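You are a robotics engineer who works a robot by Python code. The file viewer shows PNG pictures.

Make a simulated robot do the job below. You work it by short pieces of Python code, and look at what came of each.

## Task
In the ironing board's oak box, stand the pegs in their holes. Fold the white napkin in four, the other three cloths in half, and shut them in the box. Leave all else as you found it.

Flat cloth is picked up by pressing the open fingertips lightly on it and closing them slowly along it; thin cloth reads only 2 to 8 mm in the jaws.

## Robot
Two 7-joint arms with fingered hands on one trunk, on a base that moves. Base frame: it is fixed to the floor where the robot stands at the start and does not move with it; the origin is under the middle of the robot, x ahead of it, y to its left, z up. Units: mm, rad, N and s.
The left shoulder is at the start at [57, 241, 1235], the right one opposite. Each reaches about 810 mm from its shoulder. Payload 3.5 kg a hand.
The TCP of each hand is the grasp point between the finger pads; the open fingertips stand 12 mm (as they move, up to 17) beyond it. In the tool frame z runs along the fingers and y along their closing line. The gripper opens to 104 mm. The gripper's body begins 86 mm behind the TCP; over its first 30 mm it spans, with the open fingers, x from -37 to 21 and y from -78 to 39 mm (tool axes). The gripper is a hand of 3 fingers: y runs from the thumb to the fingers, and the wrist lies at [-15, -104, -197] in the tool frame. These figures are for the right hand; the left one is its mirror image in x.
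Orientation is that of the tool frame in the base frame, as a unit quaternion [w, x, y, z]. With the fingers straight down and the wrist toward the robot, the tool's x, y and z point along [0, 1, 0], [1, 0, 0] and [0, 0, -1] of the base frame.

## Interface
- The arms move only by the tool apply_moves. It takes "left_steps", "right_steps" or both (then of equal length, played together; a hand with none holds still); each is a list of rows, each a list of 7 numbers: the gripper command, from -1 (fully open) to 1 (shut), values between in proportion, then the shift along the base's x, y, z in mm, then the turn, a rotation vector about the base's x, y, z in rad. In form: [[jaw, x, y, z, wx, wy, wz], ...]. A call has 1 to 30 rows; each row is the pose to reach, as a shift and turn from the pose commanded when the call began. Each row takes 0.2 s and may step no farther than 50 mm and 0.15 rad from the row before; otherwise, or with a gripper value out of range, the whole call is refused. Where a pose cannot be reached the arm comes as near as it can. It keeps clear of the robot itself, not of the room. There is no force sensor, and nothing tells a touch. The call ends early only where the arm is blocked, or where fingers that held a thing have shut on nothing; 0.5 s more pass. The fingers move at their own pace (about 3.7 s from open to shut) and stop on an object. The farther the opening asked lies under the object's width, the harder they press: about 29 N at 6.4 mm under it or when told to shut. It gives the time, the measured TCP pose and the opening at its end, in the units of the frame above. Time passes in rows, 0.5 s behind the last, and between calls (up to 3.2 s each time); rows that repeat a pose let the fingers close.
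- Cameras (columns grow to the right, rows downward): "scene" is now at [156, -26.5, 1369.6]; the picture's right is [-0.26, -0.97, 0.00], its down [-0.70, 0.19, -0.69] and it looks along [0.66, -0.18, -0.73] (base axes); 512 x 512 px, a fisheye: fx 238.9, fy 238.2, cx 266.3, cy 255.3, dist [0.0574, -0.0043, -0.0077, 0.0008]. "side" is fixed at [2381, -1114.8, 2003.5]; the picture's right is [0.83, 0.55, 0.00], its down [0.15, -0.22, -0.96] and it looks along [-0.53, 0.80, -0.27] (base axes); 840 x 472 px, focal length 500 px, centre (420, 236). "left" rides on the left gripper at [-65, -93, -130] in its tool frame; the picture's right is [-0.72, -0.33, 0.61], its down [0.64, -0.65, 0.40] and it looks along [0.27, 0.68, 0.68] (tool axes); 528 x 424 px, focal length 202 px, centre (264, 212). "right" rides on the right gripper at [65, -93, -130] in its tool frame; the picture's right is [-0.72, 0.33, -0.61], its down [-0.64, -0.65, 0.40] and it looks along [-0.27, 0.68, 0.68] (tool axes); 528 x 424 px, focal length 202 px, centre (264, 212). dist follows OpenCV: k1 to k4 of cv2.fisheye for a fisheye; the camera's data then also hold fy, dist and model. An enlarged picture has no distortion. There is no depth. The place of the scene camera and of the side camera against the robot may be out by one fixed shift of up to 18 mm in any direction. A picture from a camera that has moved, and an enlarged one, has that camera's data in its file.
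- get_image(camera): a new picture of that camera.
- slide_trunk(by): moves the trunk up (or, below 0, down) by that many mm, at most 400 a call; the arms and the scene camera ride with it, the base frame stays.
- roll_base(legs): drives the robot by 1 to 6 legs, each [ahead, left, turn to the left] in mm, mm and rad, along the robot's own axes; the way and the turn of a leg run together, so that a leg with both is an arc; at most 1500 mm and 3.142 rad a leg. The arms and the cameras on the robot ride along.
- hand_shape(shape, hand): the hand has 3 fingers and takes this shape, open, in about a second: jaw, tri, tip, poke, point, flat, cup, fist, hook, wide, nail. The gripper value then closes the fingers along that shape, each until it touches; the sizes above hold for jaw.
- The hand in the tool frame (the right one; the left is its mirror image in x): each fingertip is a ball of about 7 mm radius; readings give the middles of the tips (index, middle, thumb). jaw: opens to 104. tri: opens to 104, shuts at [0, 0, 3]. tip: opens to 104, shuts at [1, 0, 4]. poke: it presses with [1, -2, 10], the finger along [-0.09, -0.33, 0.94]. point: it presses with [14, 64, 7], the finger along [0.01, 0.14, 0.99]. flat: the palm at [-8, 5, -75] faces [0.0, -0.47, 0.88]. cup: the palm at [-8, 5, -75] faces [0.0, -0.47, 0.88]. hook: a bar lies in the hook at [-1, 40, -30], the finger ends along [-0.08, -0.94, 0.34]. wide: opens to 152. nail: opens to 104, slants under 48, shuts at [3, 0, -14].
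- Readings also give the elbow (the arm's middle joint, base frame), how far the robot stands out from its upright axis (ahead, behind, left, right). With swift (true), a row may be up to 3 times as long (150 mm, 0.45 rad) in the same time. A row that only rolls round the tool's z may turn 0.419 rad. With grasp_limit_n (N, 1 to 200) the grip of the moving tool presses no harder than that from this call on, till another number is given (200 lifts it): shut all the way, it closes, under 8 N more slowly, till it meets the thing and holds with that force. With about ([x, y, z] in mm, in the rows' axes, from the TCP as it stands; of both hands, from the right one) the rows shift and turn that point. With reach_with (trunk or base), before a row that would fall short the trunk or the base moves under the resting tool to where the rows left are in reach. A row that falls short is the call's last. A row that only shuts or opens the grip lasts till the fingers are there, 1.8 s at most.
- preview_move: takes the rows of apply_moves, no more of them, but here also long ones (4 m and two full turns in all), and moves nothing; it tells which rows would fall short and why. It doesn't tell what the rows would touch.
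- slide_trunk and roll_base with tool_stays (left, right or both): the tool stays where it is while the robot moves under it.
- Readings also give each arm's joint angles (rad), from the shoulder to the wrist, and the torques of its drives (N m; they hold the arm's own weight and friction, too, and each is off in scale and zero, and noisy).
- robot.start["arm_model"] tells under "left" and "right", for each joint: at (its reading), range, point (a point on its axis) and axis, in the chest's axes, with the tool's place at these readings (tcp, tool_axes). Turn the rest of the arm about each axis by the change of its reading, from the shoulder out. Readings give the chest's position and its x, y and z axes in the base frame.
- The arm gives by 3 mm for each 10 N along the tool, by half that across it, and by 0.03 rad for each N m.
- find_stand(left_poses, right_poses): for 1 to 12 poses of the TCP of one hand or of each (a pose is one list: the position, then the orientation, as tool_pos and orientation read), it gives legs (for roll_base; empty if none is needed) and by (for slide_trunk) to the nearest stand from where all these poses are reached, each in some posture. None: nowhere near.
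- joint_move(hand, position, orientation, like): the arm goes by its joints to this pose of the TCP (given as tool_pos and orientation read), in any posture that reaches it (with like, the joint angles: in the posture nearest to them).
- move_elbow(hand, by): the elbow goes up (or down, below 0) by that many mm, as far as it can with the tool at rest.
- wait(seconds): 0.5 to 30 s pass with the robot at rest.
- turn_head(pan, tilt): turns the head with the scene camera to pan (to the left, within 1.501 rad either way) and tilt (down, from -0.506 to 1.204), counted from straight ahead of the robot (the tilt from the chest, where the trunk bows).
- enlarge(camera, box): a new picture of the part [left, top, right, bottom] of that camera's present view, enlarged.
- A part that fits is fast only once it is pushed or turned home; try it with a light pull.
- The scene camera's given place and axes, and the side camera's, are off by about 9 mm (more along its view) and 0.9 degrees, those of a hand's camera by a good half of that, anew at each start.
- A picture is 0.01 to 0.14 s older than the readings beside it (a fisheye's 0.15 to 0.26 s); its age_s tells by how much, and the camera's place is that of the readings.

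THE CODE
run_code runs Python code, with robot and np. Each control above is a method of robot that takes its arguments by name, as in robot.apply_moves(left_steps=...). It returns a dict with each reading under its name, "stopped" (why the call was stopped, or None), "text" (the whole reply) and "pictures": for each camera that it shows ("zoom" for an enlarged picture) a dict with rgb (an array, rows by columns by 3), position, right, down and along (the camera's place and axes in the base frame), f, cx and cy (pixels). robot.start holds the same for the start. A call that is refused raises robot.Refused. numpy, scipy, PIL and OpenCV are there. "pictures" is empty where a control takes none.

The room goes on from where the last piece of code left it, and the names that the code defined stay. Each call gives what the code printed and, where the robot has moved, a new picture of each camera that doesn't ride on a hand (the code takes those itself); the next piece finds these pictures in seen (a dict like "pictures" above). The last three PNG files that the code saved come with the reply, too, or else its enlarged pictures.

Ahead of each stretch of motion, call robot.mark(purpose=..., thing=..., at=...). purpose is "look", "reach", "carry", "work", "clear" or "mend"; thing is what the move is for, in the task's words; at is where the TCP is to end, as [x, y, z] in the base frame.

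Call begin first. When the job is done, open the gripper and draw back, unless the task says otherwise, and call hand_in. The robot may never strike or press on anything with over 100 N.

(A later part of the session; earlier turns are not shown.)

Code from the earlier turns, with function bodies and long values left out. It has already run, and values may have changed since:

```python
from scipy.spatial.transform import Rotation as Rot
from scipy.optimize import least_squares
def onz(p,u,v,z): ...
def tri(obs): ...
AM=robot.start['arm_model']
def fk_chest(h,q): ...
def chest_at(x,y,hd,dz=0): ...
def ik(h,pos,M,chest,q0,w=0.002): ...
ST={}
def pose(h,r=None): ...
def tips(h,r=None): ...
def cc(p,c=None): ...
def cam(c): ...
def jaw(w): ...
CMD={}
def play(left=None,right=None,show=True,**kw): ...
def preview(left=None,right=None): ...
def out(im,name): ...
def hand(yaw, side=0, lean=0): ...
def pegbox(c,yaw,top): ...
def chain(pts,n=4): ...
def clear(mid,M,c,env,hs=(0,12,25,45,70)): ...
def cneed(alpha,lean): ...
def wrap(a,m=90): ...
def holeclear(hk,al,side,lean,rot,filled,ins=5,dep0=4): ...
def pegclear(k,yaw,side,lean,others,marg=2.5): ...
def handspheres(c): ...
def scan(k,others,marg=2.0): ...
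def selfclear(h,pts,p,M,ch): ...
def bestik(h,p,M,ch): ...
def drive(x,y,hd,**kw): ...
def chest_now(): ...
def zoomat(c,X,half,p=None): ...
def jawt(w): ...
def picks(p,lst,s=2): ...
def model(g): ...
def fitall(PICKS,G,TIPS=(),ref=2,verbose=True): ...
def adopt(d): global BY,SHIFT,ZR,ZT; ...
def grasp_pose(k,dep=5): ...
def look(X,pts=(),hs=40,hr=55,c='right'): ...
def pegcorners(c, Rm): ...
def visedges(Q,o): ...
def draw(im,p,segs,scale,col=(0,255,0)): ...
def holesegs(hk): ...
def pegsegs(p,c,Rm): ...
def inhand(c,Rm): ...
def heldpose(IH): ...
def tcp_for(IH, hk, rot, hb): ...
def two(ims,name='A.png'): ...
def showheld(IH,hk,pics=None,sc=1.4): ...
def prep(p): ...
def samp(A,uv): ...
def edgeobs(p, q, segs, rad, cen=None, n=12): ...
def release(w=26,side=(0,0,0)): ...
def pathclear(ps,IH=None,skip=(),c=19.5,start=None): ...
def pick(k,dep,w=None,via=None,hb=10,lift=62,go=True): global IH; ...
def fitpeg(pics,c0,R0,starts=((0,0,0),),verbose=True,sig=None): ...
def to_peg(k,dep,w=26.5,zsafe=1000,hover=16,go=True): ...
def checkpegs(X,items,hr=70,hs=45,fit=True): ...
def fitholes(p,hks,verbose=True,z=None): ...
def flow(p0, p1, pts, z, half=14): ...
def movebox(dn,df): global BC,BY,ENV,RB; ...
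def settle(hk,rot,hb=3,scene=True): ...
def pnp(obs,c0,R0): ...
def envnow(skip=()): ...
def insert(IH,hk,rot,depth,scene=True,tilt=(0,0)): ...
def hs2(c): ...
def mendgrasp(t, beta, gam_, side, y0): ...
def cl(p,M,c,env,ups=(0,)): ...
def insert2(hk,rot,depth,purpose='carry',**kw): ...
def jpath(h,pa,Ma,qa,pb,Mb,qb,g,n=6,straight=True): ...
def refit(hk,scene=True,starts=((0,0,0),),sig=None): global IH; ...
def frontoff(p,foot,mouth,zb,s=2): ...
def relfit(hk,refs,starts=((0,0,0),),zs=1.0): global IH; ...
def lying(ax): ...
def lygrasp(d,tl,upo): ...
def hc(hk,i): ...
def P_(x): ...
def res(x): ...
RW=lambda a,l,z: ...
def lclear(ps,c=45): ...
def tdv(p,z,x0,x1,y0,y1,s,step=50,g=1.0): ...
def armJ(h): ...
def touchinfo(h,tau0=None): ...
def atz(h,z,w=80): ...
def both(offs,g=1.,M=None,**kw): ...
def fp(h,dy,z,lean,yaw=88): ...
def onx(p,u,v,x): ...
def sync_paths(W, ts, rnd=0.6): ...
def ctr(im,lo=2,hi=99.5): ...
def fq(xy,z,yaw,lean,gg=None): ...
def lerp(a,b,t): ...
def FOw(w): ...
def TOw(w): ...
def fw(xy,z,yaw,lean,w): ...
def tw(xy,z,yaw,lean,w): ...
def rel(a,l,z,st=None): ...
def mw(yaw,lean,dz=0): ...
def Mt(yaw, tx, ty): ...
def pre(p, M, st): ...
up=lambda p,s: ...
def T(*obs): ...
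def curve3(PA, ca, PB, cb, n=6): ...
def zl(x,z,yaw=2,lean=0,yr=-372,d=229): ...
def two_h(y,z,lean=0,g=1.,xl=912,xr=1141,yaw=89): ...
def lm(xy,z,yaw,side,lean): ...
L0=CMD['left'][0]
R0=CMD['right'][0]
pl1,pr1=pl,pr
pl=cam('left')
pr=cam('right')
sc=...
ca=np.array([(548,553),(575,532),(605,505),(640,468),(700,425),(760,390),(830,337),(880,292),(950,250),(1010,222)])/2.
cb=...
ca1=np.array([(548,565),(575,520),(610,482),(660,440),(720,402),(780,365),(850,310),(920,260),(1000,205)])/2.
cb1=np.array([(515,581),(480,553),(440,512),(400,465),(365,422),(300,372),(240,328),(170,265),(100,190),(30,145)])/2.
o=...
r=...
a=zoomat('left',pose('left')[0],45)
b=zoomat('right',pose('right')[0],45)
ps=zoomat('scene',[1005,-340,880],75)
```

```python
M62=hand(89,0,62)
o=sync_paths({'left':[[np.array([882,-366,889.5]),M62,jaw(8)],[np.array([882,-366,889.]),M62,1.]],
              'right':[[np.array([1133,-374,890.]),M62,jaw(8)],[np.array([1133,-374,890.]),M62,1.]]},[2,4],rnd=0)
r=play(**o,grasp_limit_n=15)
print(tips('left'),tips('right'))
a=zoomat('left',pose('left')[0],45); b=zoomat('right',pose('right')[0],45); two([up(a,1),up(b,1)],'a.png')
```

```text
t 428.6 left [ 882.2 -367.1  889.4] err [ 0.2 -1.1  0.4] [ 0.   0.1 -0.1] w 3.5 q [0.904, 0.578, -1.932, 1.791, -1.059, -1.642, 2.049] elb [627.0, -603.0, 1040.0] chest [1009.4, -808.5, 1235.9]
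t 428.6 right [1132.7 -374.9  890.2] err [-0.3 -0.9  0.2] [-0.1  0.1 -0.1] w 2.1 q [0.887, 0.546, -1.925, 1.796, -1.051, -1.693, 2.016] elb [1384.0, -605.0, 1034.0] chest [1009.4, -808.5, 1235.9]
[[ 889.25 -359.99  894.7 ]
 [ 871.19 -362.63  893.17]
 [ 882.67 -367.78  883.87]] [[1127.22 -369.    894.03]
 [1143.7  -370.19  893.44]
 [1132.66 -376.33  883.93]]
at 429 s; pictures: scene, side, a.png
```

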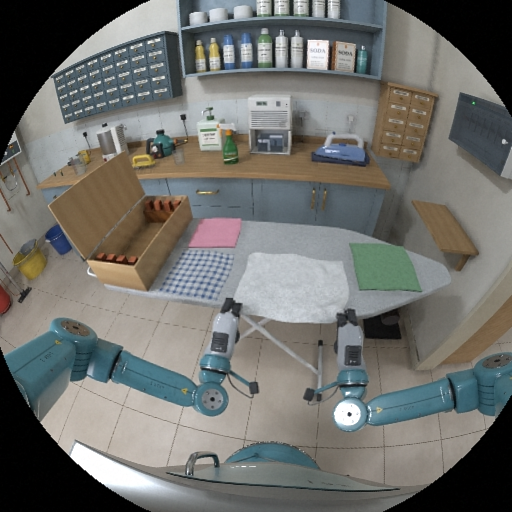

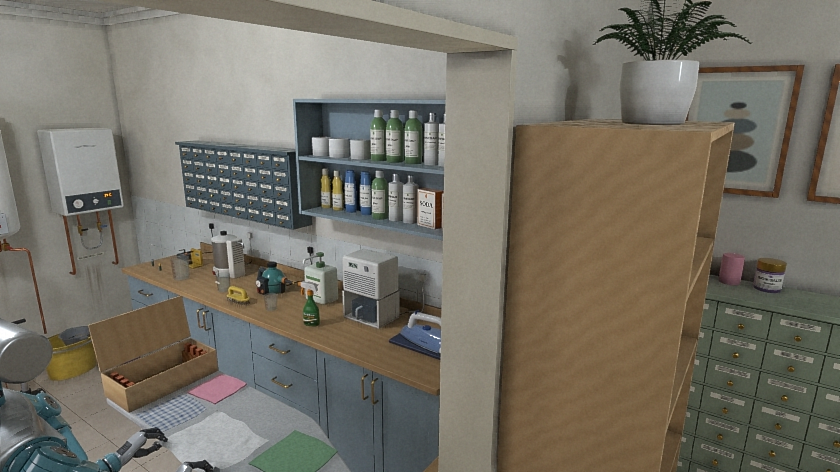

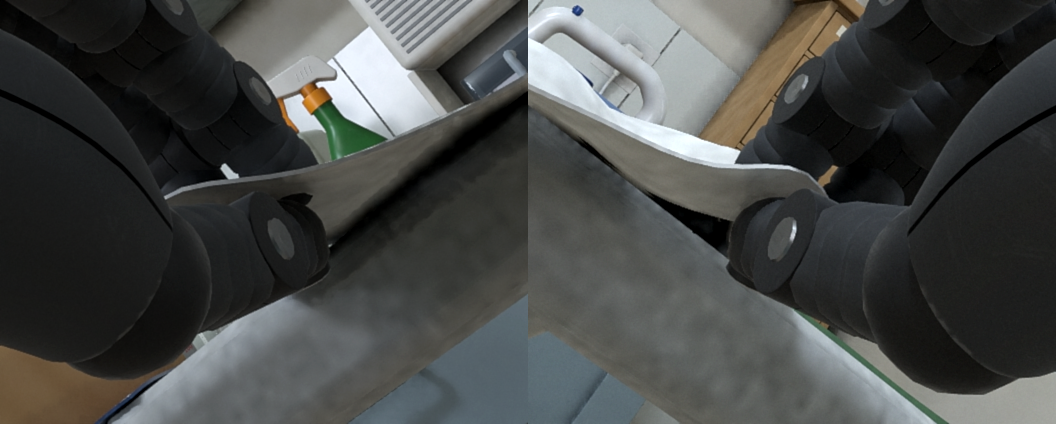

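```python
st=(750,-655,np.radians(47)); ch=chest_at(*st)
q={'left':np.array([0.6,0.9,-1.0,1.5,0.5,-0.5,0.8]),'right':np.array([0.6,0.9,-1.0,1.5,0.5,-0.5,0.8])}
# follow posture from now through the lift
def follow(seq,chest,q):
    for W in seq:
        s=''
        for h in W:
            q[h],e,ea,pts=ik(h,W[h][0],W[h][1],chest,q[h]); s+=' %s %s e%.0f/%.2f elb %s'%(h[0],q[h].round(2),e,ea,pts[3].round(0))
        print(s)
    return q
def th2(y,z,lean,xl=880,xr=1136,dy=4): return {'left':[np.array([xl,y+dy,z]),hand(89,0,lean),1.],'right':[np.array([xr,y-dy,z]),hand(89,0,lean),1.]}
q={h:np.array(ST[h+'_joint angles']) for h in('left','right')}
lift=[th2(-362,925,52,881,1134),th2(-335,990,32),th2(-305,1060,14),th2(-290,1135,0)]
q=follow(lift,chest_now(),q); print()
D=256
q=follow([zl(1125,1130,25,0,-378,D),zl(1115,1110,2,0,-378,D),zl(1040,1030,2,10,-378,D),zl(940,960,2,25,-378,D),zl(1000,985,2,0,-378,D),zl(1085,900,2,-30,-378,D)],ch,q)
```

```text
l [ 1.02  0.67 -1.87  2.03 -0.8  -1.57  1.89] e0/0.00 elb [ 604. -592. 1072.] r [ 1.    0.63 -1.86  2.04 -0.8  -1.63  1.86] e0/0.00 elb [1406. -593. 1064.]
 l [ 1.29  0.74 -1.65  2.22 -0.08 -1.47  1.63] e0/0.00 elb [ 587. -564. 1140.] r [ 1.24  0.71 -1.62  2.23 -0.09 -1.55  1.62] e0/0.00 elb [1424. -565. 1129.]
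 l [ 1.52  0.69 -1.41  2.05  0.63 -1.45  1.33] e0/0.00 elb [ 599. -540. 1199.] r [ 1.46  0.66 -1.35  2.07  0.59 -1.54  1.34] e0/0.00 elb [1414. -539. 1186.]
 l [ 1.68  0.57 -1.26  1.73  1.05 -1.59  1.06] e0/0.00 elb [ 630. -519. 1245.] r [ 1.64  0.54 -1.19  1.76  1.   -1.66  1.09] e0/0.00 elb [1383. -517. 1234.]

 l [ 1.64  0.53 -1.21  1.49  1.18 -1.36  0.54] e0/0.00 elb [ 705. -160. 1236.] r [ 1.7   0.47 -1.29  1.89  1.01 -1.94  1.6 ] e0/0.00 elb [1239. -648. 1249.]
 l [ 1.59  0.38 -1.13  1.11  1.38 -1.26 -0.11] e0/0.00 elb [ 747. -177. 1224.] r [ 1.91  0.28 -1.58  1.87  1.32 -2.01  2.27] e0/0.00 elb [1204. -604. 1304.]
 l [ 1.28  0.76 -1.08  1.62  1.32 -0.96 -0.03] e0/0.00 elb [ 626. -157. 1156.] r [ 1.87 -0.03 -1.82  1.9   1.31 -2.01  2.65] e0/0.00 elb [1139. -534. 1286.]
 l [ 0.87  1.17 -1.05  1.87  1.56 -0.38 -0.38] e0/0.00 elb [ 492. -187. 1143.] r [ 1.77 -0.4  -2.01  1.75  1.33 -2.01  2.9 ] e19/0.14 elb [1044. -485. 1247.]
 l [ 1.3   0.81 -1.2   1.63  1.34 -1.03 -0.03] e0/0.00 elb [ 615. -155. 1161.] r [ 1.82 -0.07 -1.86  1.88  1.36 -1.83  2.71] e0/0.00 elb [1132. -527. 1270.]
 l [ 1.45 -0.1  -1.29  0.2   1.29 -1.27 -0.5 ] e6/0.03 elb [ 855. -275. 1177.] r [ 1.6   0.39 -1.85  1.72  1.35 -1.35  2.17] e0/0.00 elb [1227. -627. 1205.]
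at 429 s; pictures: none, as the robot has not moved
```

```python
rng=np.array(AM['left']['range'])
seq=[zl(1070,1128,2,0,-375,D),zl(1040,1095,2,0,-375,D),zl(960,1020,2,0,-375,D),zl(895,965,2,0,-375,D),zl(950,975,2,-12,-375,D),zl(1028,900,2,-28,-375,D)]
q0={'left':np.array([1.59,0.38,-1.13,1.11,1.38,-1.26,-0.11]),'right':np.array([1.7,0.47,-1.29,1.89,1.01,-1.7,1.6])}
def ikm(h,pos,M,chest,q0):
    cp,C=chest; p=C.T@(np.array(pos)-cp); Mt_=C.T@M; mid=rng.mean(1); half=(rng[:,1]-rng[:,0])/2
    def f(q):
        t,Rm,_=fk_chest(h,q); return np.r_[(t-p)/200,Rot.from_matrix(Rm@Mt_.T).as_rotvec(),0.002*(q-q0),0.02*np.maximum(np.abs(q-mid)-(half-.45),0)]
    s=least_squares(f,np.clip(q0,rng[:,0]+.01,rng[:,1]-.01),bounds=(rng[:,0],rng[:,1]),max_nfev=25); e=f(s.x)
    return s.x,np.linalg.norm(e[:3])*200+np.linalg.norm(e[3:6])*200,(half-np.abs(s.x-mid)).min()
res=[]
for x in (660,700,740,780):
  for y in (-650,-700):
    for hd in (30,38,46,54):
        ch=chest_at(x,y,np.radians(hd)); q=dict(q0); m=9;E=0
        for W in seq:
            for h in W:
                q[h],e,mg=ikm(h,W[h][0],W[h][1],ch,q[h]); m=min(m,mg);E=max(E,e)
        res.append((round(m,2),round(E,1),x,y,hd))
for r_ in sorted(res,reverse=True)[:12]: print(r_)
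```

```text
(np.float64(0.17), np.float64(26.6), 660, -650, 46)
(np.float64(0.16), np.float64(87.3), 660, -700, 54)
(np.float64(0.16), np.float64(57.6), 700, -700, 54)
(np.float64(0.15), np.float64(54.4), 660, -700, 46)
(np.float64(0.11), np.float64(59.1), 660, -650, 54)
(np.float64(0.1), np.float64(0.1), 700, -650, 46)
(np.float64(0.1), np.float64(0.1), 660, -650, 38)
(np.float64(0.05), np.float64(29.2), 740, -700, 54)
(np.float64(0.05), np.float64(28.3), 700, -650, 54)
(np.float64(0.04), np.float64(25.1), 700, -700, 46)
(np.float64(0.02), np.float64(22.3), 660, -700, 38)
(np.float64(0.01), np.float64(0.3), 740, -650, 54)
at 429 s; pictures: none, as the robot has not moved
```

```python
def zl2(x,z,yaw,lean,yr=-375,d=256,dr=0,dl=0,sr=0,sl=0):
    W=zl(x,z,yaw,lean,yr,d); W['right'][1]=hand(yaw+dr,sr,lean); W['left'][1]=hand(yaw+dl,sl,lean); return W
def test(st,yaw,dr,dl,x0=1040,show=False,dz=0):
    seq=[zl2(x0+30,1128,yaw,0,dr=dr,dl=dl),zl2(x0,1095,yaw,0,dr=dr,dl=dl),zl2(x0-80,1020,yaw,0,dr=dr,dl=dl),zl2(x0-145,965,yaw,0,dr=dr,dl=dl),zl2(x0-90,975,yaw,-12,dr=dr,dl=dl),zl2(x0-12,900,yaw,-28,dr=dr,dl=dl)]
    ch=chest_at(st[0],st[1],np.radians(st[2]),dz); q=dict(q0); m=9;E=0
    for W in seq:
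        s=''
        for h in W:
            q[h],e,mg=ikm(h,W[h][0],W[h][1],ch,q[h]); m=min(m,mg);E=max(E,e); s+=' %s %s %.0f'%(h[0],q[h].round(2),e)
        if show: print(s)
    return round(float(m),2),round(float(E),1)
print(test((700,-650,46),2,0,0,show=True))
print(test((700,-650,46),4,10,0,show=True))
print(test((690,-650,42),4,10,0,show=True))
print(test((690,-650,40),4,10,0,x0=1060,show=True))
```

```text
l [ 1.63  0.38 -1.12  1.1   1.39 -1.29 -0.1 ] 0 r [ 2.35  0.19 -2.    1.84  1.66 -1.58  2.25] 0
 l [ 1.54  0.51 -1.12  1.3   1.37 -1.25 -0.05] 0 r [ 2.31  0.11 -2.01  1.89  1.65 -1.56  2.39] 0
 l [ 1.33  0.8  -1.13  1.64  1.34 -1.12 -0.  ] 0 r [ 2.11 -0.11 -1.97  1.89  1.57 -1.61  2.67] 0
 l [ 1.17  1.01 -1.15  1.8   1.34 -0.97 -0.04] 0 r [ 1.91 -0.3  -1.96  1.8   1.49 -1.7   2.83] 0
 l [ 1.36  0.7  -1.23  1.5   1.33 -1.24 -0.02] 0 r [ 1.88  0.02 -1.9   1.89  1.45 -1.57  2.62] 0
 l [ 1.43  0.04 -1.33  0.44  1.32 -1.3  -0.39] 0 r [ 1.68  0.32 -1.95  1.74  1.38 -1.29  2.23] 0
(0.1, 0.1)
 l [ 1.62  0.41 -1.13  1.15  1.37 -1.29 -0.04] 0 r [ 2.28  0.3  -1.91  1.93  1.51 -1.57  2.1 ] 0
 l [ 1.53  0.53 -1.13  1.34  1.35 -1.25  0.01] 0 r [ 2.24  0.22 -1.93  1.98  1.49 -1.56  2.24] 0
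 l [ 1.33  0.82 -1.14  1.67  1.32 -1.12  0.05] 0 r [ 2.09 -0.03 -1.95  1.99  1.43 -1.59  2.54] 0
 l [ 1.18  1.02 -1.16  1.83  1.31 -0.96  0.02] 0 r [ 1.89 -0.23 -1.94  1.91  1.34 -1.69  2.69] 0
 l [ 1.36  0.72 -1.24  1.53  1.32 -1.24  0.03] 0 r [ 1.89  0.07 -1.91  1.95  1.36 -1.52  2.45] 0
 l [ 1.41  0.09 -1.33  0.53  1.3  -1.31 -0.31] 0 r [ 1.67  0.34 -1.94  1.72  1.36 -1.27  2.  ] 0
(0.17, 0.1)
 l [ 1.61  0.5  -1.12  1.22  1.36 -1.3   0.  ] 0 r [ 2.23  0.25 -1.87  1.85  1.47 -1.57  2.02] 0
 l [ 1.52  0.62 -1.12  1.39  1.34 -1.26  0.05] 0 r [ 2.19  0.17 -1.9   1.9   1.45 -1.56  2.16] 0
 l [ 1.32  0.91 -1.13  1.72  1.32 -1.11  0.09] 0 r [ 2.05 -0.06 -1.92  1.94  1.38 -1.59  2.46] 0
 l [ 1.16  1.12 -1.16  1.87  1.31 -0.93  0.06] 0 r [ 1.87 -0.26 -1.93  1.86  1.31 -1.68  2.62] 0
 l [ 1.35  0.81 -1.23  1.58  1.32 -1.23  0.07] 0 r [ 1.83  0.04 -1.86  1.88  1.32 -1.56  2.35] 0
 l [ 1.4   0.22 -1.33  0.68  1.3  -1.32 -0.22] 0 r [ 1.63  0.27 -1.88  1.62  1.35 -1.3   1.9 ] 0
(0.14, 0.0)
 l [ 1.62  0.49 -1.12  1.17  1.35 -1.29 -0.  ] 0 r [ 2.18  0.25 -1.84  1.78  1.42 -1.57  1.94] 0
 l [ 1.53  0.61 -1.12  1.35  1.33 -1.25  0.05] 0 r [ 2.15  0.18 -1.88  1.85  1.4  -1.56  2.08] 0
 l [ 1.32  0.9  -1.14  1.69  1.31 -1.1   0.11] 0 r [ 2.03 -0.04 -1.92  1.91  1.34 -1.58  2.38] 0
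 l [ 1.16  1.11 -1.17  1.86  1.29 -0.93  0.09] 0 r [ 1.87 -0.23 -1.94  1.85  1.27 -1.65  2.56] 0
 l [ 1.35  0.8  -1.23  1.55  1.31 -1.23  0.08] 0 r [ 1.84  0.05 -1.87  1.84  1.31 -1.52  2.28] 0
 l [ 1.41  0.18 -1.32  0.56  1.3  -1.31 -0.27] 0 r [ 1.64  0.24 -1.89  1.54  1.38 -1.28  1.81] 0
(0.17, 0.0)
at 429 s; pictures: none, as the robot has not moved
```

```python
robot.mark(purpose='work',thing='white napkin',at=[1136.,-294.,1140.])
lift=[th2(-362,925,52,881,1134),th2(-335,990,32),th2(-305,1060,14),th2(-290,1140,0)]
o=sync_paths({h:[W[h] for W in lift] for h in('left','right')},[3,7,11,15],rnd=.8)
r=preview(**o)
if 'every row' in r['text']: r=play(**o)
print(r['text'][-900:])
pl=cam('left'); pr=cam('right'); two([up(pl,1),up(pr,1)],'a.png')
sd=zoomat('side',[1005,-260,1000],70); out(up(sd,1),'b.png')
```

```text
every row is in reach
left fingertips at the last pose, as now bent (base frame): [[885.0, -279.0, 1136.0], [869.0, -282.0, 1138.0], [880.0, -292.0, 1138.0]]
right fingertips at the last pose, as now bent (base frame): [[1131.0, -288.0, 1137.0], [1147.0, -289.0, 1137.0], [1136.0, -299.0, 1138.0]]
t 432.8 left [ 879.4 -285.9 1139.8] err [-0.6  0.1 -0.2] [ 0.  -0.  -0.1] w 0.9 q [1.73, 0.578, -1.304, 1.724, 1.084, -1.559, 1.066] elb [628.0, -521.0, 1256.0] chest [1009.4, -808.4, 1236.1]
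t 432.8 right [1136.3 -293.8 1139.8] err [ 0.3  0.2 -0.2] [ 0.1 -0.1  0.2] w 2.3 q [1.658, 0.545, -1.206, 1.752, 1.014, -1.655, 1.087] elb [1384.0, -517.0, 1239.0] chest [1009.4, -808.4, 1236.1]
6]
left_joint torques: [14.01, 0.46, 6.24, 0.05, -0.57, 0.36, -0.09]
left_elbow: [628.0, -521.0, 1256.0]
right_tool_pos: [1136.3, -293.8, 1139.8]
right_orientation: [0.001, 0.007, 1.0, 0.001]
right_grip_width: 2.3
right_shape: jaw
right_fingertips: [[6.5, 6.5, 2.9], [-10.9, 5.2, 2.8], [-0.3, -4.4, 1.1]]
right_joint angles: [1.658, 0.545, -1.206, 1.752, 1.014, -1.655, 1.087]
right_joint torques: [12.79, -0.34, 5.02, -1.55, -0.31, 0.34, 0.17]
right_elbow: [1384.0, -517.0, 1239.0]
left joints allow a turn about the tool's z of: [2.094, -1.92]
right joints allow a turn about the tool's z of: [1.92, -2.269]
trunk travel left (down, up): [-330.0, 424.0]
robot x, y, heading: [1010.3, -847.6, 1.568]
stands out: [610.0, 240.0, 450.0, 440.0]
chest position: [1009.4, -808.4, 1236.1]
chest axes: [[0.0027, 0.9945, -0.1045], [-1.0, 0.0027, 0.0], [0.0003, 0.1045, 0.9945]]
head pan, tilt: [0.101, 0.752]
at 434 s; pictures: scene, side, a.png, b.png
```

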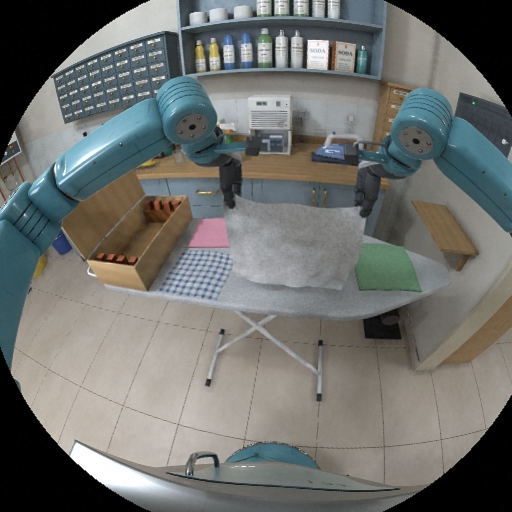

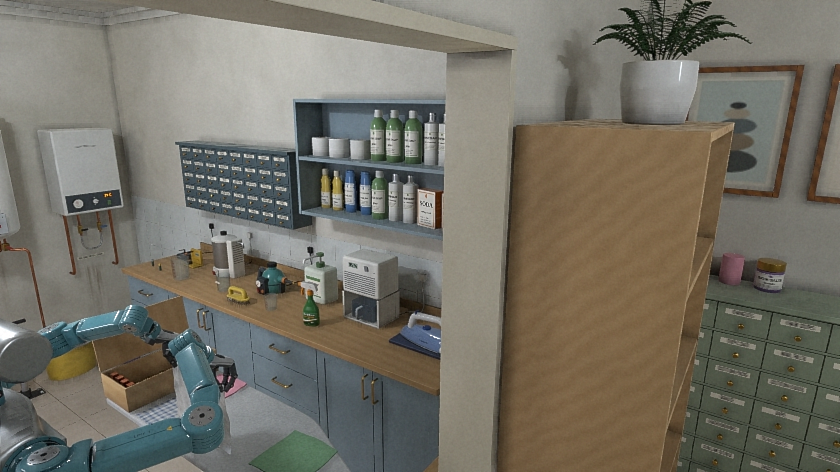

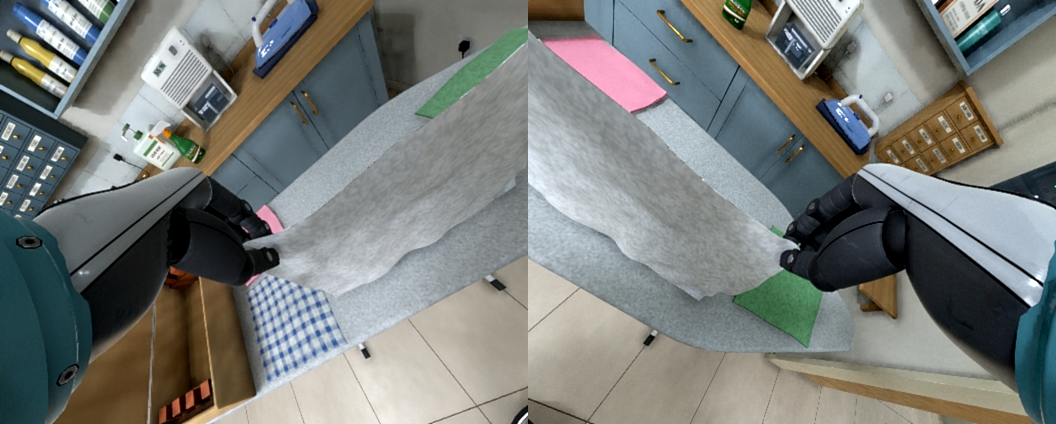

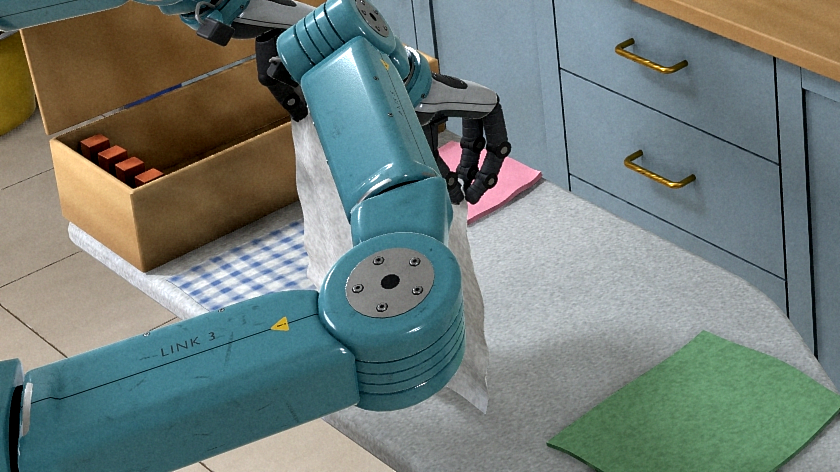

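```python
ps=zoomat('scene',[1007,-290,1030],80); out(up(ps,2),'c.png')
pl=cam('left'); pr=cam('right'); out(up(pl,2),'a.png'); out(up(pr,2),'b.png')
```

```text
at 434 s; pictures: c.png, a.png, b.png
```

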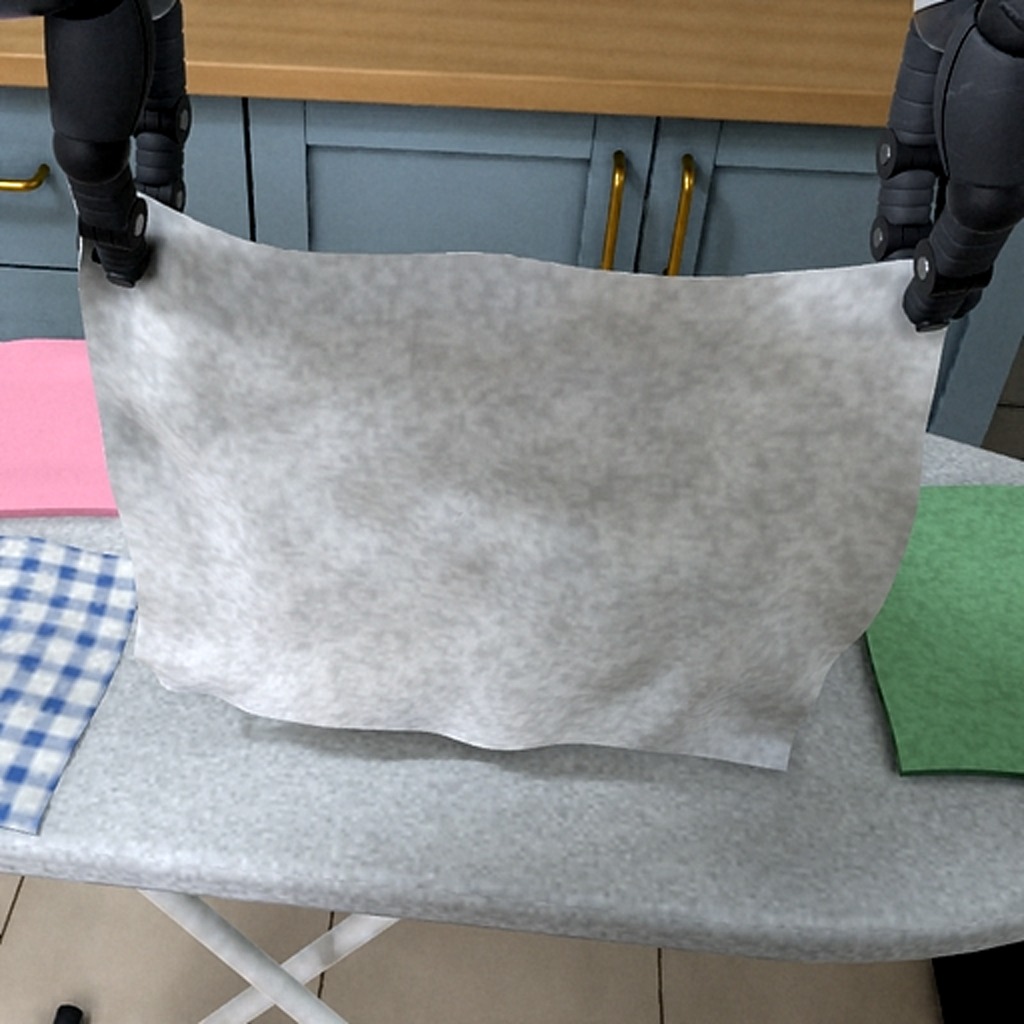

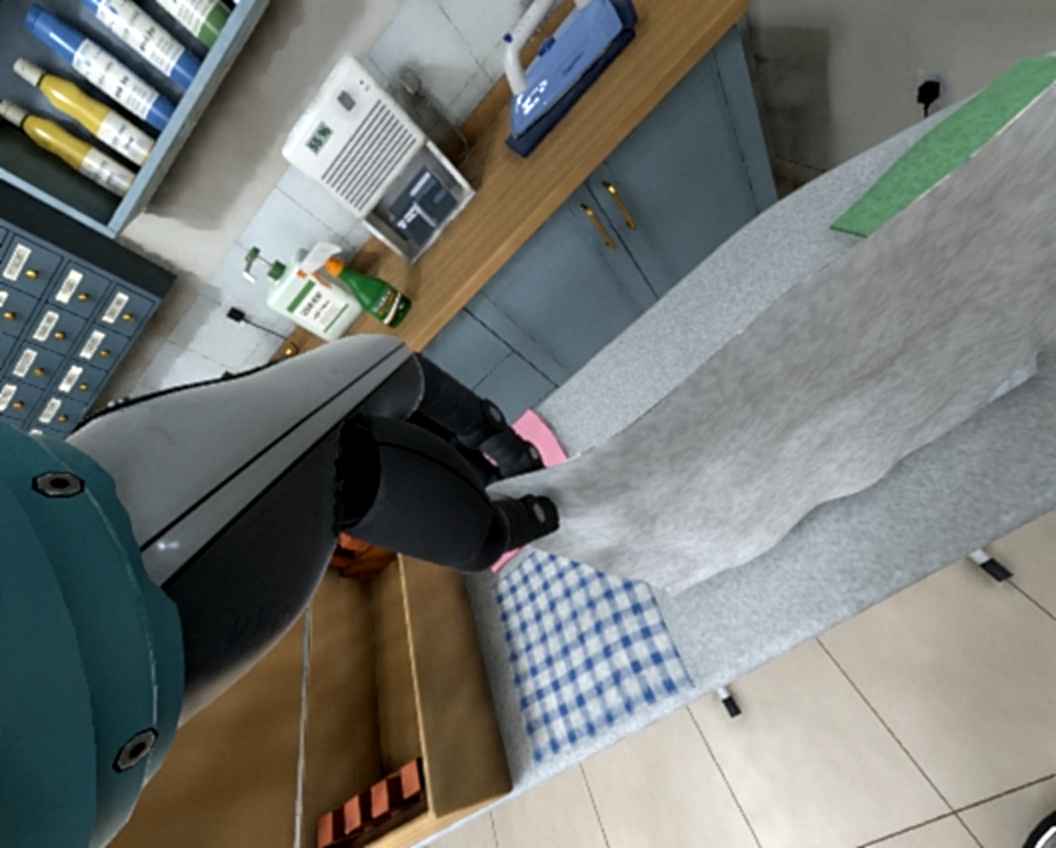

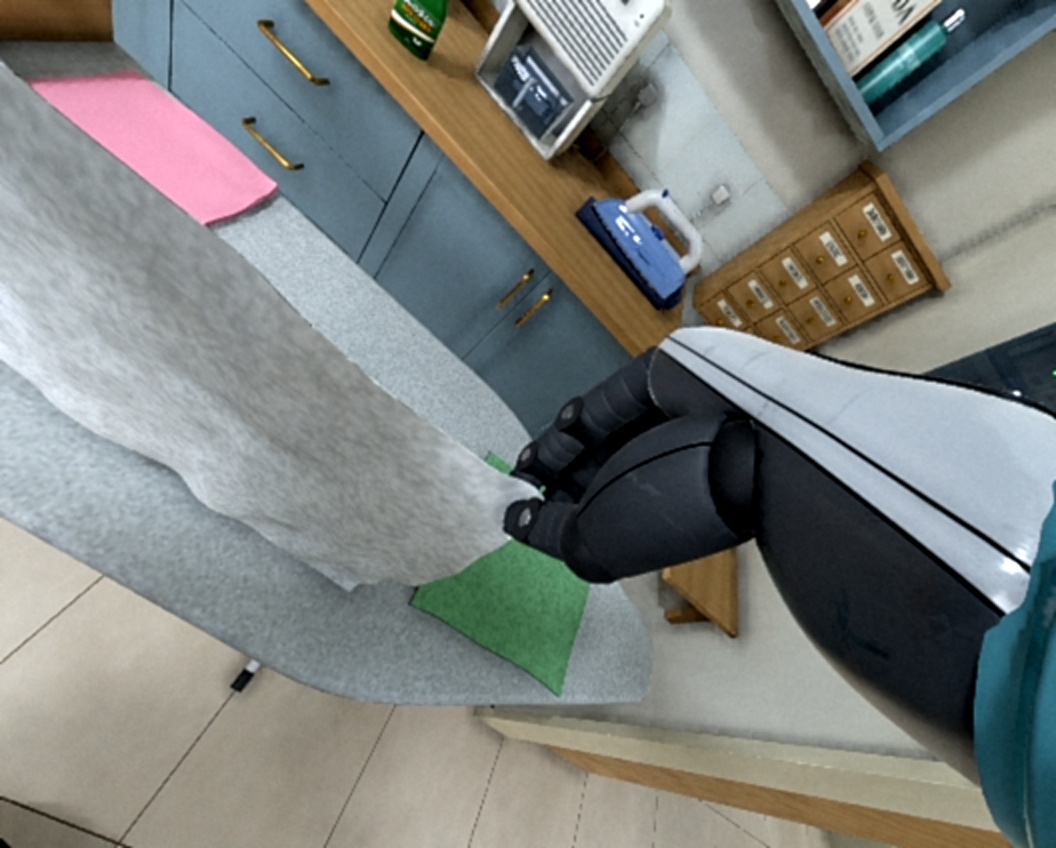

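```python
print(tri([(cc(ps),394,385),(cc(pr),175,295.5),(cc(pl),517.5,187.5)]),tri([(cc(ps),82.5,343),(cc(pl),336,297)]))
robot.mark(purpose='work',thing='white napkin',at=[1194.,-381.,1140.])
r=drive(690,-652,np.radians(41))
print(ST['robot x, y, heading'],pose('left')[0],pose('right')[0],ST['left_grip_width'],ST['right_grip_width'],ST['left_elbow'],r['stopped'])
```

```text
(array([1141.23, -295.26,  902.18]), array([1.15, 0.23, 1.37])) (array([ 864.17, -287.12,  920.64]), array([8.01, 8.01]))
t 437.1 stopped None base [690.5, -652.4, 0.723]
  left [1019.4, -180.9, 1139.7] [0.0, 0.419, 0.908, 0.0] w 0.9 q [1.73, 0.576, -1.304, 1.724, 1.082, -1.56, 1.066] elb [677.0, -150.0, 1256.0]
  right [1184.3, -377.8, 1139.8] [0.001, 0.416, 0.91, 0.0] w 2.3 q [1.658, 0.545, -1.206, 1.751, 1.016, -1.655, 1.087] elb [1182.0, -712.0, 1239.0]
[690.5, -652.4, 0.723] [1019.4 -180.9 1139.7] [1184.3 -377.8 1139.8] 0.9 2.3 [677.0, -150.0, 1256.0] None
at 437 s; pictures: scene, side
```

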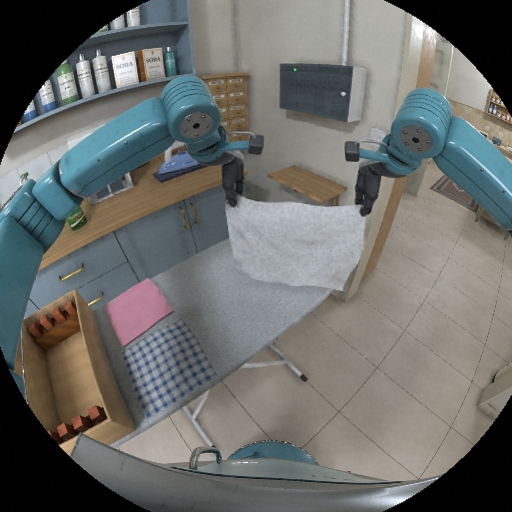

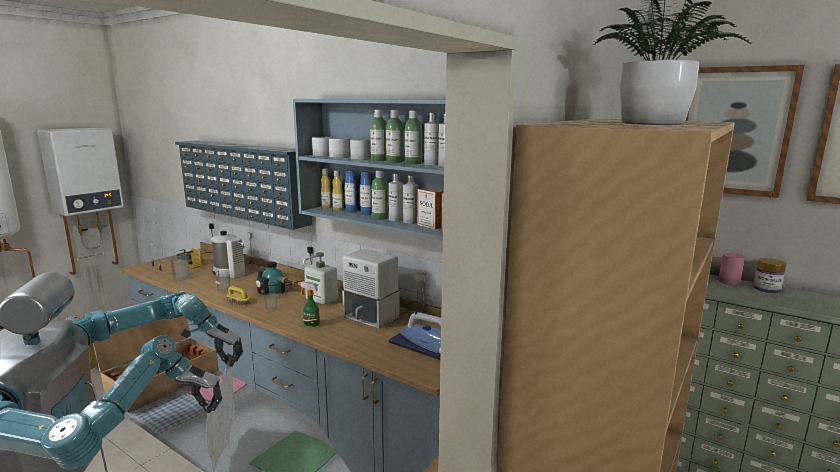

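```python
def zc(cx,cy,z,yaw,lean=0,dr=0,d=257,dz=0,g=1.):
    u=np.array([np.cos(np.radians(yaw-90)),np.sin(np.radians(yaw-90))]); c=np.array([cx,cy])
    return {'left':[np.r_[c-u*d/2,z-dz],hand(yaw,0,lean),g],'right':[np.r_[c+u*d/2,z+dz],hand(yaw+dr,0,lean),g]}
seq=[zc(1095,-264,1139,27,0,2),zc(1088,-252,1137,14,0,5,dz=2),zc(1078,-245,1130,2,0,8,dz=4),zc(1056,-244,1108,1,0,8,dz=4),zc(1020,-244.5,1080,1,0,8,dz=3),zc(960,-245.5,1028,1,0,8,dz=2),zc(902,-246.5,975,1,0,8)]
o=sync_paths({h:[W[h] for W in seq] for h in('left','right')},[2.5,5,8,10,12.5,16,20],rnd=.6)
r=preview(**o)
q={h:np.array(ST[h+'_joint angles']) for h in('left','right')}; follow(seq,chest_now(),q)
```

```text
every row is in reach
left fingertips at the last pose, as now bent (base frame): [[907.0, -126.0, 972.0], [902.0, -108.0, 974.0], [895.0, -119.0, 974.0]]
right fingertips at the last pose, as now bent (base frame): [[908.0, -368.0, 972.0], [910.0, -386.0, 972.0], [900.0, -375.0, 974.0]]
 l [ 1.7   0.59 -1.27  1.55  1.17 -1.39  0.69] e0/0.00 elb [ 673. -147. 1249.] r [ 1.68  0.45 -1.23  1.8   0.98 -1.84  1.37] e0/0.00 elb [1173. -685. 1244.]
 l [ 1.67  0.54 -1.22  1.33  1.3  -1.29  0.29] e0/0.00 elb [ 687. -152. 1243.] r [ 1.69  0.34 -1.24  1.81  0.98 -2.01  1.61] e0/0.00 elb [1159. -654. 1247.]
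 l [ 1.65  0.46 -1.17  1.12  1.42 -1.26 -0.07] e0/0.00 elb [ 708. -162. 1237.] r [ 1.83  0.25 -1.43  1.79  1.16 -2.01  1.93] e0/0.00 elb [1142. -632. 1286.]
 l [ 1.59  0.55 -1.17  1.24  1.42 -1.23 -0.06] e0/0.00 elb [ 685. -152. 1222.] r [ 1.82  0.2  -1.47  1.82  1.17 -2.01  2.05] e0/0.00 elb [1134. -619. 1280.]
 l [ 1.51  0.68 -1.17  1.43  1.41 -1.2  -0.01] e0/0.00 elb [ 645. -139. 1205.] r [ 1.79  0.13 -1.53  1.87  1.19 -2.01  2.19] e0/0.00 elb [1121. -600. 1271.]
 l [ 1.38  0.9  -1.18  1.67  1.39 -1.09  0.01] e0/0.00 elb [ 578. -133. 1182.] r [ 1.71 -0.03 -1.62  1.89  1.17 -2.01  2.4 ] e0/0.00 elb [1090. -565. 1244.]
 l [ 1.24  1.08 -1.21  1.82  1.37 -0.94 -0.01] e0/0.00 elb [ 517. -140. 1173.] r [ 1.6  -0.19 -1.72  1.83  1.11 -2.01  2.54] e0/0.00 elb [1049. -536. 1207.]
at 438 s; pictures: scene, side
```

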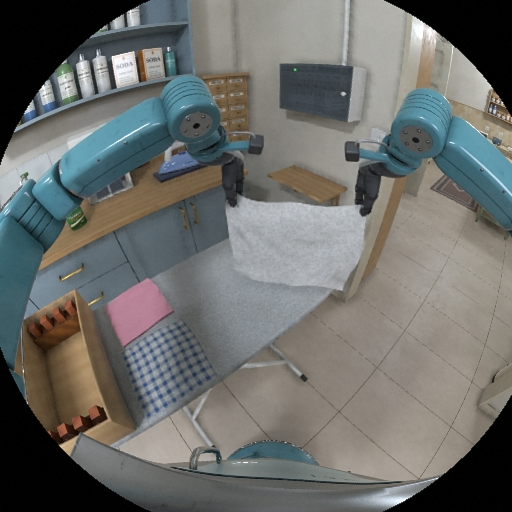

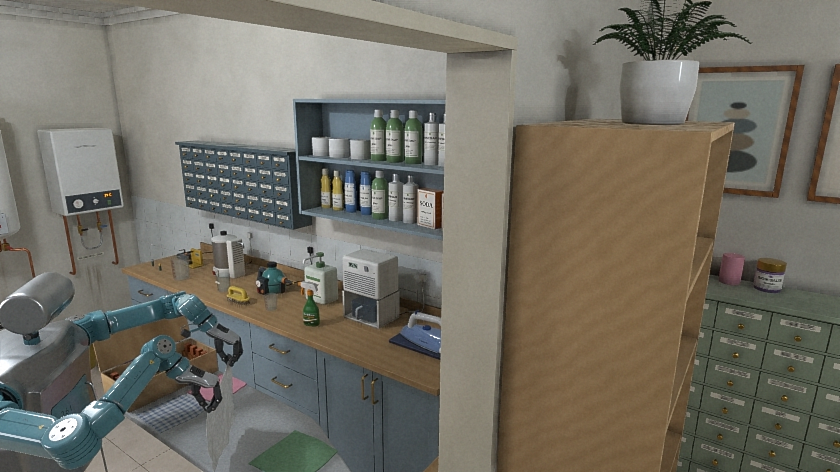

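```python
robot.mark(purpose='work',thing='white napkin',at=[904.,-375.,975.])
r=play(**o)
ps=zoomat('scene',[960,-240,900],85); out(up(ps,2),'c.png')
sd=zoomat('side',[1005,-240,900],60); out(up(sd,1),'b.png')
pl=cam('left'); pr=cam('right'); two([up(pl,1),up(pr,1)],'a.png')
```

```text
t 442.5 left [ 900.  -118.6  975.6] err [ 0.24 -0.58  0.6 ] [-0.2 -0.1 -0. ] w 0.9 q [1.232, 1.084, -1.204, 1.82, 1.379, -0.944, -0.012] elb [517.0, -140.0, 1173.0] chest [715.4, -625.3, 1236.2]
t 442.5 right [ 904.1 -375.   974.9] err [-0.14 -0.02 -0.1 ] [-0.2  0.1 -0.1] w 2.3 q [1.616, -0.199, -1.737, 1.822, 1.134, -1.988, 2.55] elb [1048.0, -535.0, 1212.0] chest [715.4, -625.3, 1236.2]
at 443 s; pictures: scene, side, c.png, b.png, a.png
```

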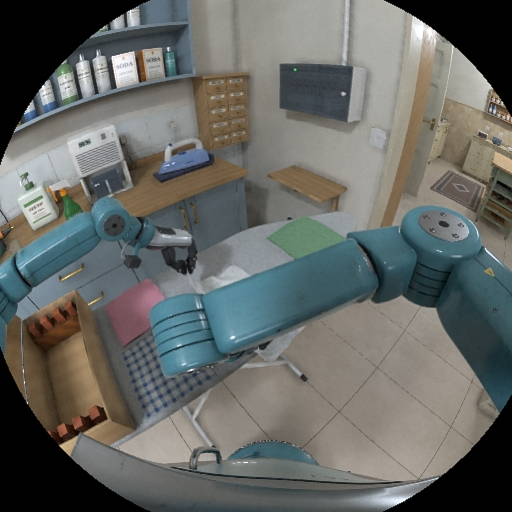

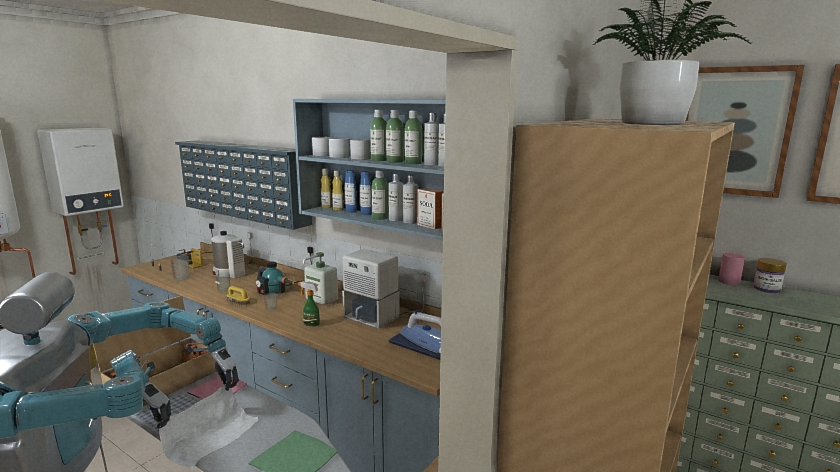

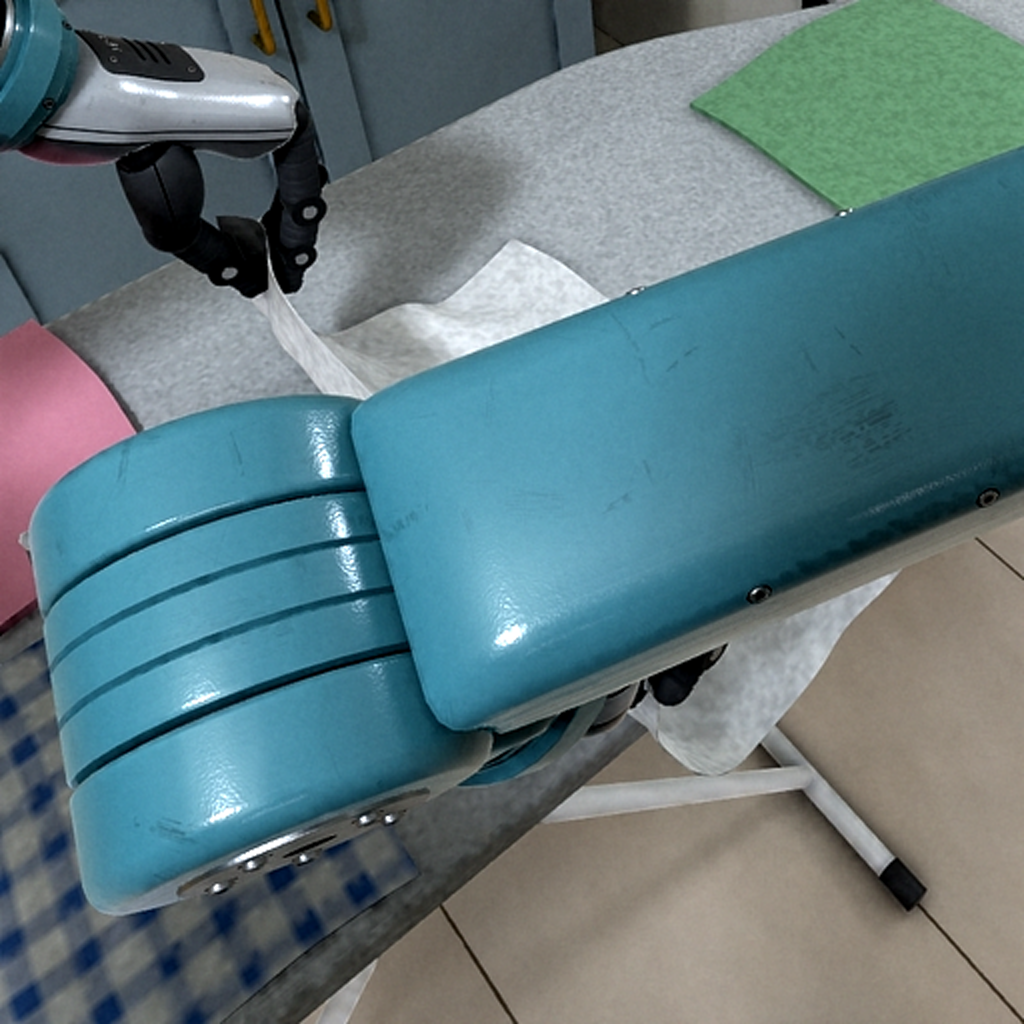

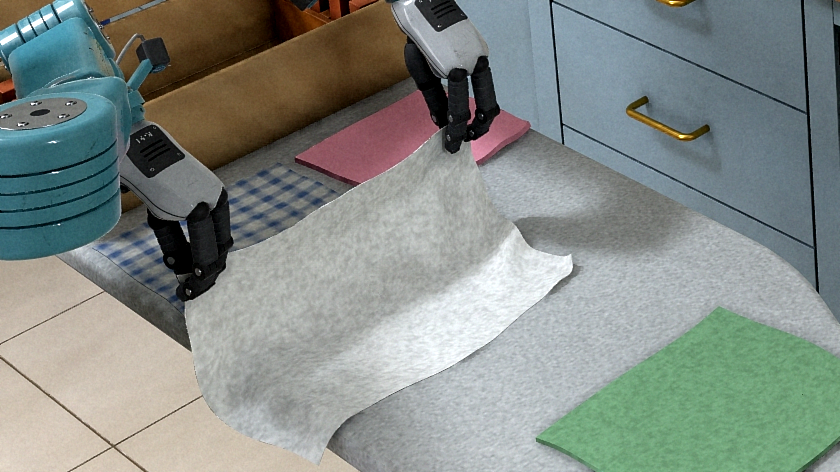

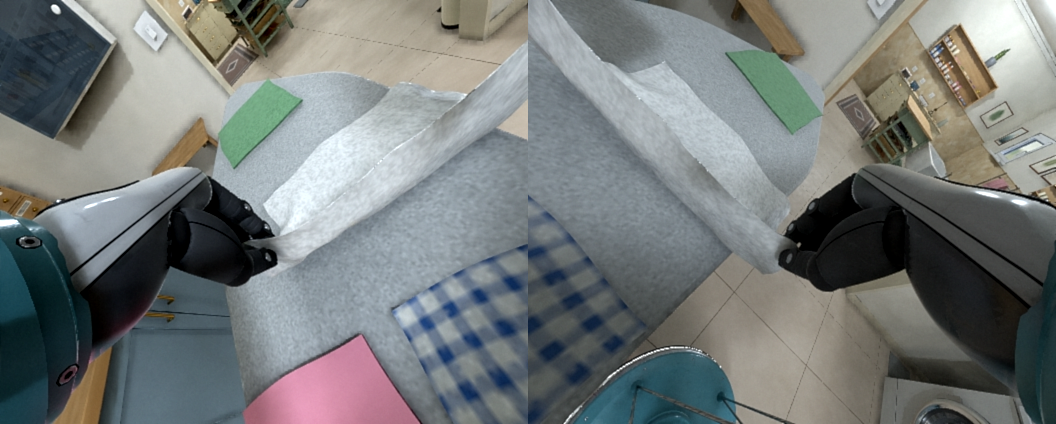

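```python
print('far',tri([(cc(ps),256.5,120.5),(cc(sd),571,256),(cc(pr),137,62)]),onz(cc(ps),256.5,120.5,885))
for u,v in [(571,256),(572,270),(530,303),(480,346),(430,377),(380,401),(345,422),(322,462)]: print(u,v,onz(cc(sd),u,v,882).round(0))
for u,v in [(137,62),(160,88),(200,130),(232,172),(258,197)]: print('r',u,v,onz(cc(pr),u,v,882).round(0))
for u,v in [(270,200),(312,155),(350,125),(380,100),(400,84)]: print('l',u,v,onz(cc(pl),u,v,882).round(0))
print('green chk',onz(cc(sd),537,439,882).round(0),onz(cc(sd),719,308,882).round(0),onz(cc(ps),346,52,882).round(0))
out(up(pl,2),'a.png'); out(up(pr,2),'b.png')
```

```text
far (array([1037.41, -105.65,  890.42]), array([0.8 , 0.35, 1.14])) [1040.14 -101.86  885.  ]
571 256 [1028.  -98.  882.]
572 270 [1045. -112.  882.]
530 303 [1052. -164.  882.]
480 346 [1065. -226.  882.]
430 377 [1063. -275.  882.]
380 401 [1054. -316.  882.]
345 422 [1053. -347.  882.]
322 462 [1079. -385.  882.]
r 137 62 [1047.  -95.  882.]
r 160 88 [1047. -139.  882.]
r 200 130 [1052. -217.  882.]
r 232 172 [1043. -296.  882.]
r 258 197 [1050. -352.  882.]
l 270 200 [1043. -116.  882.]
l 312 155 [1057. -213.  882.]
l 350 125 [1051. -281.  882.]
l 380 100 [1049. -329.  882.]
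l 400 84 [1047. -358.  882.]
green chk [1199. -274.  882.] [1197.  -76.  882.] [1198.  -77.  882.]
at 443 s; pictures: a.png, b.png
```

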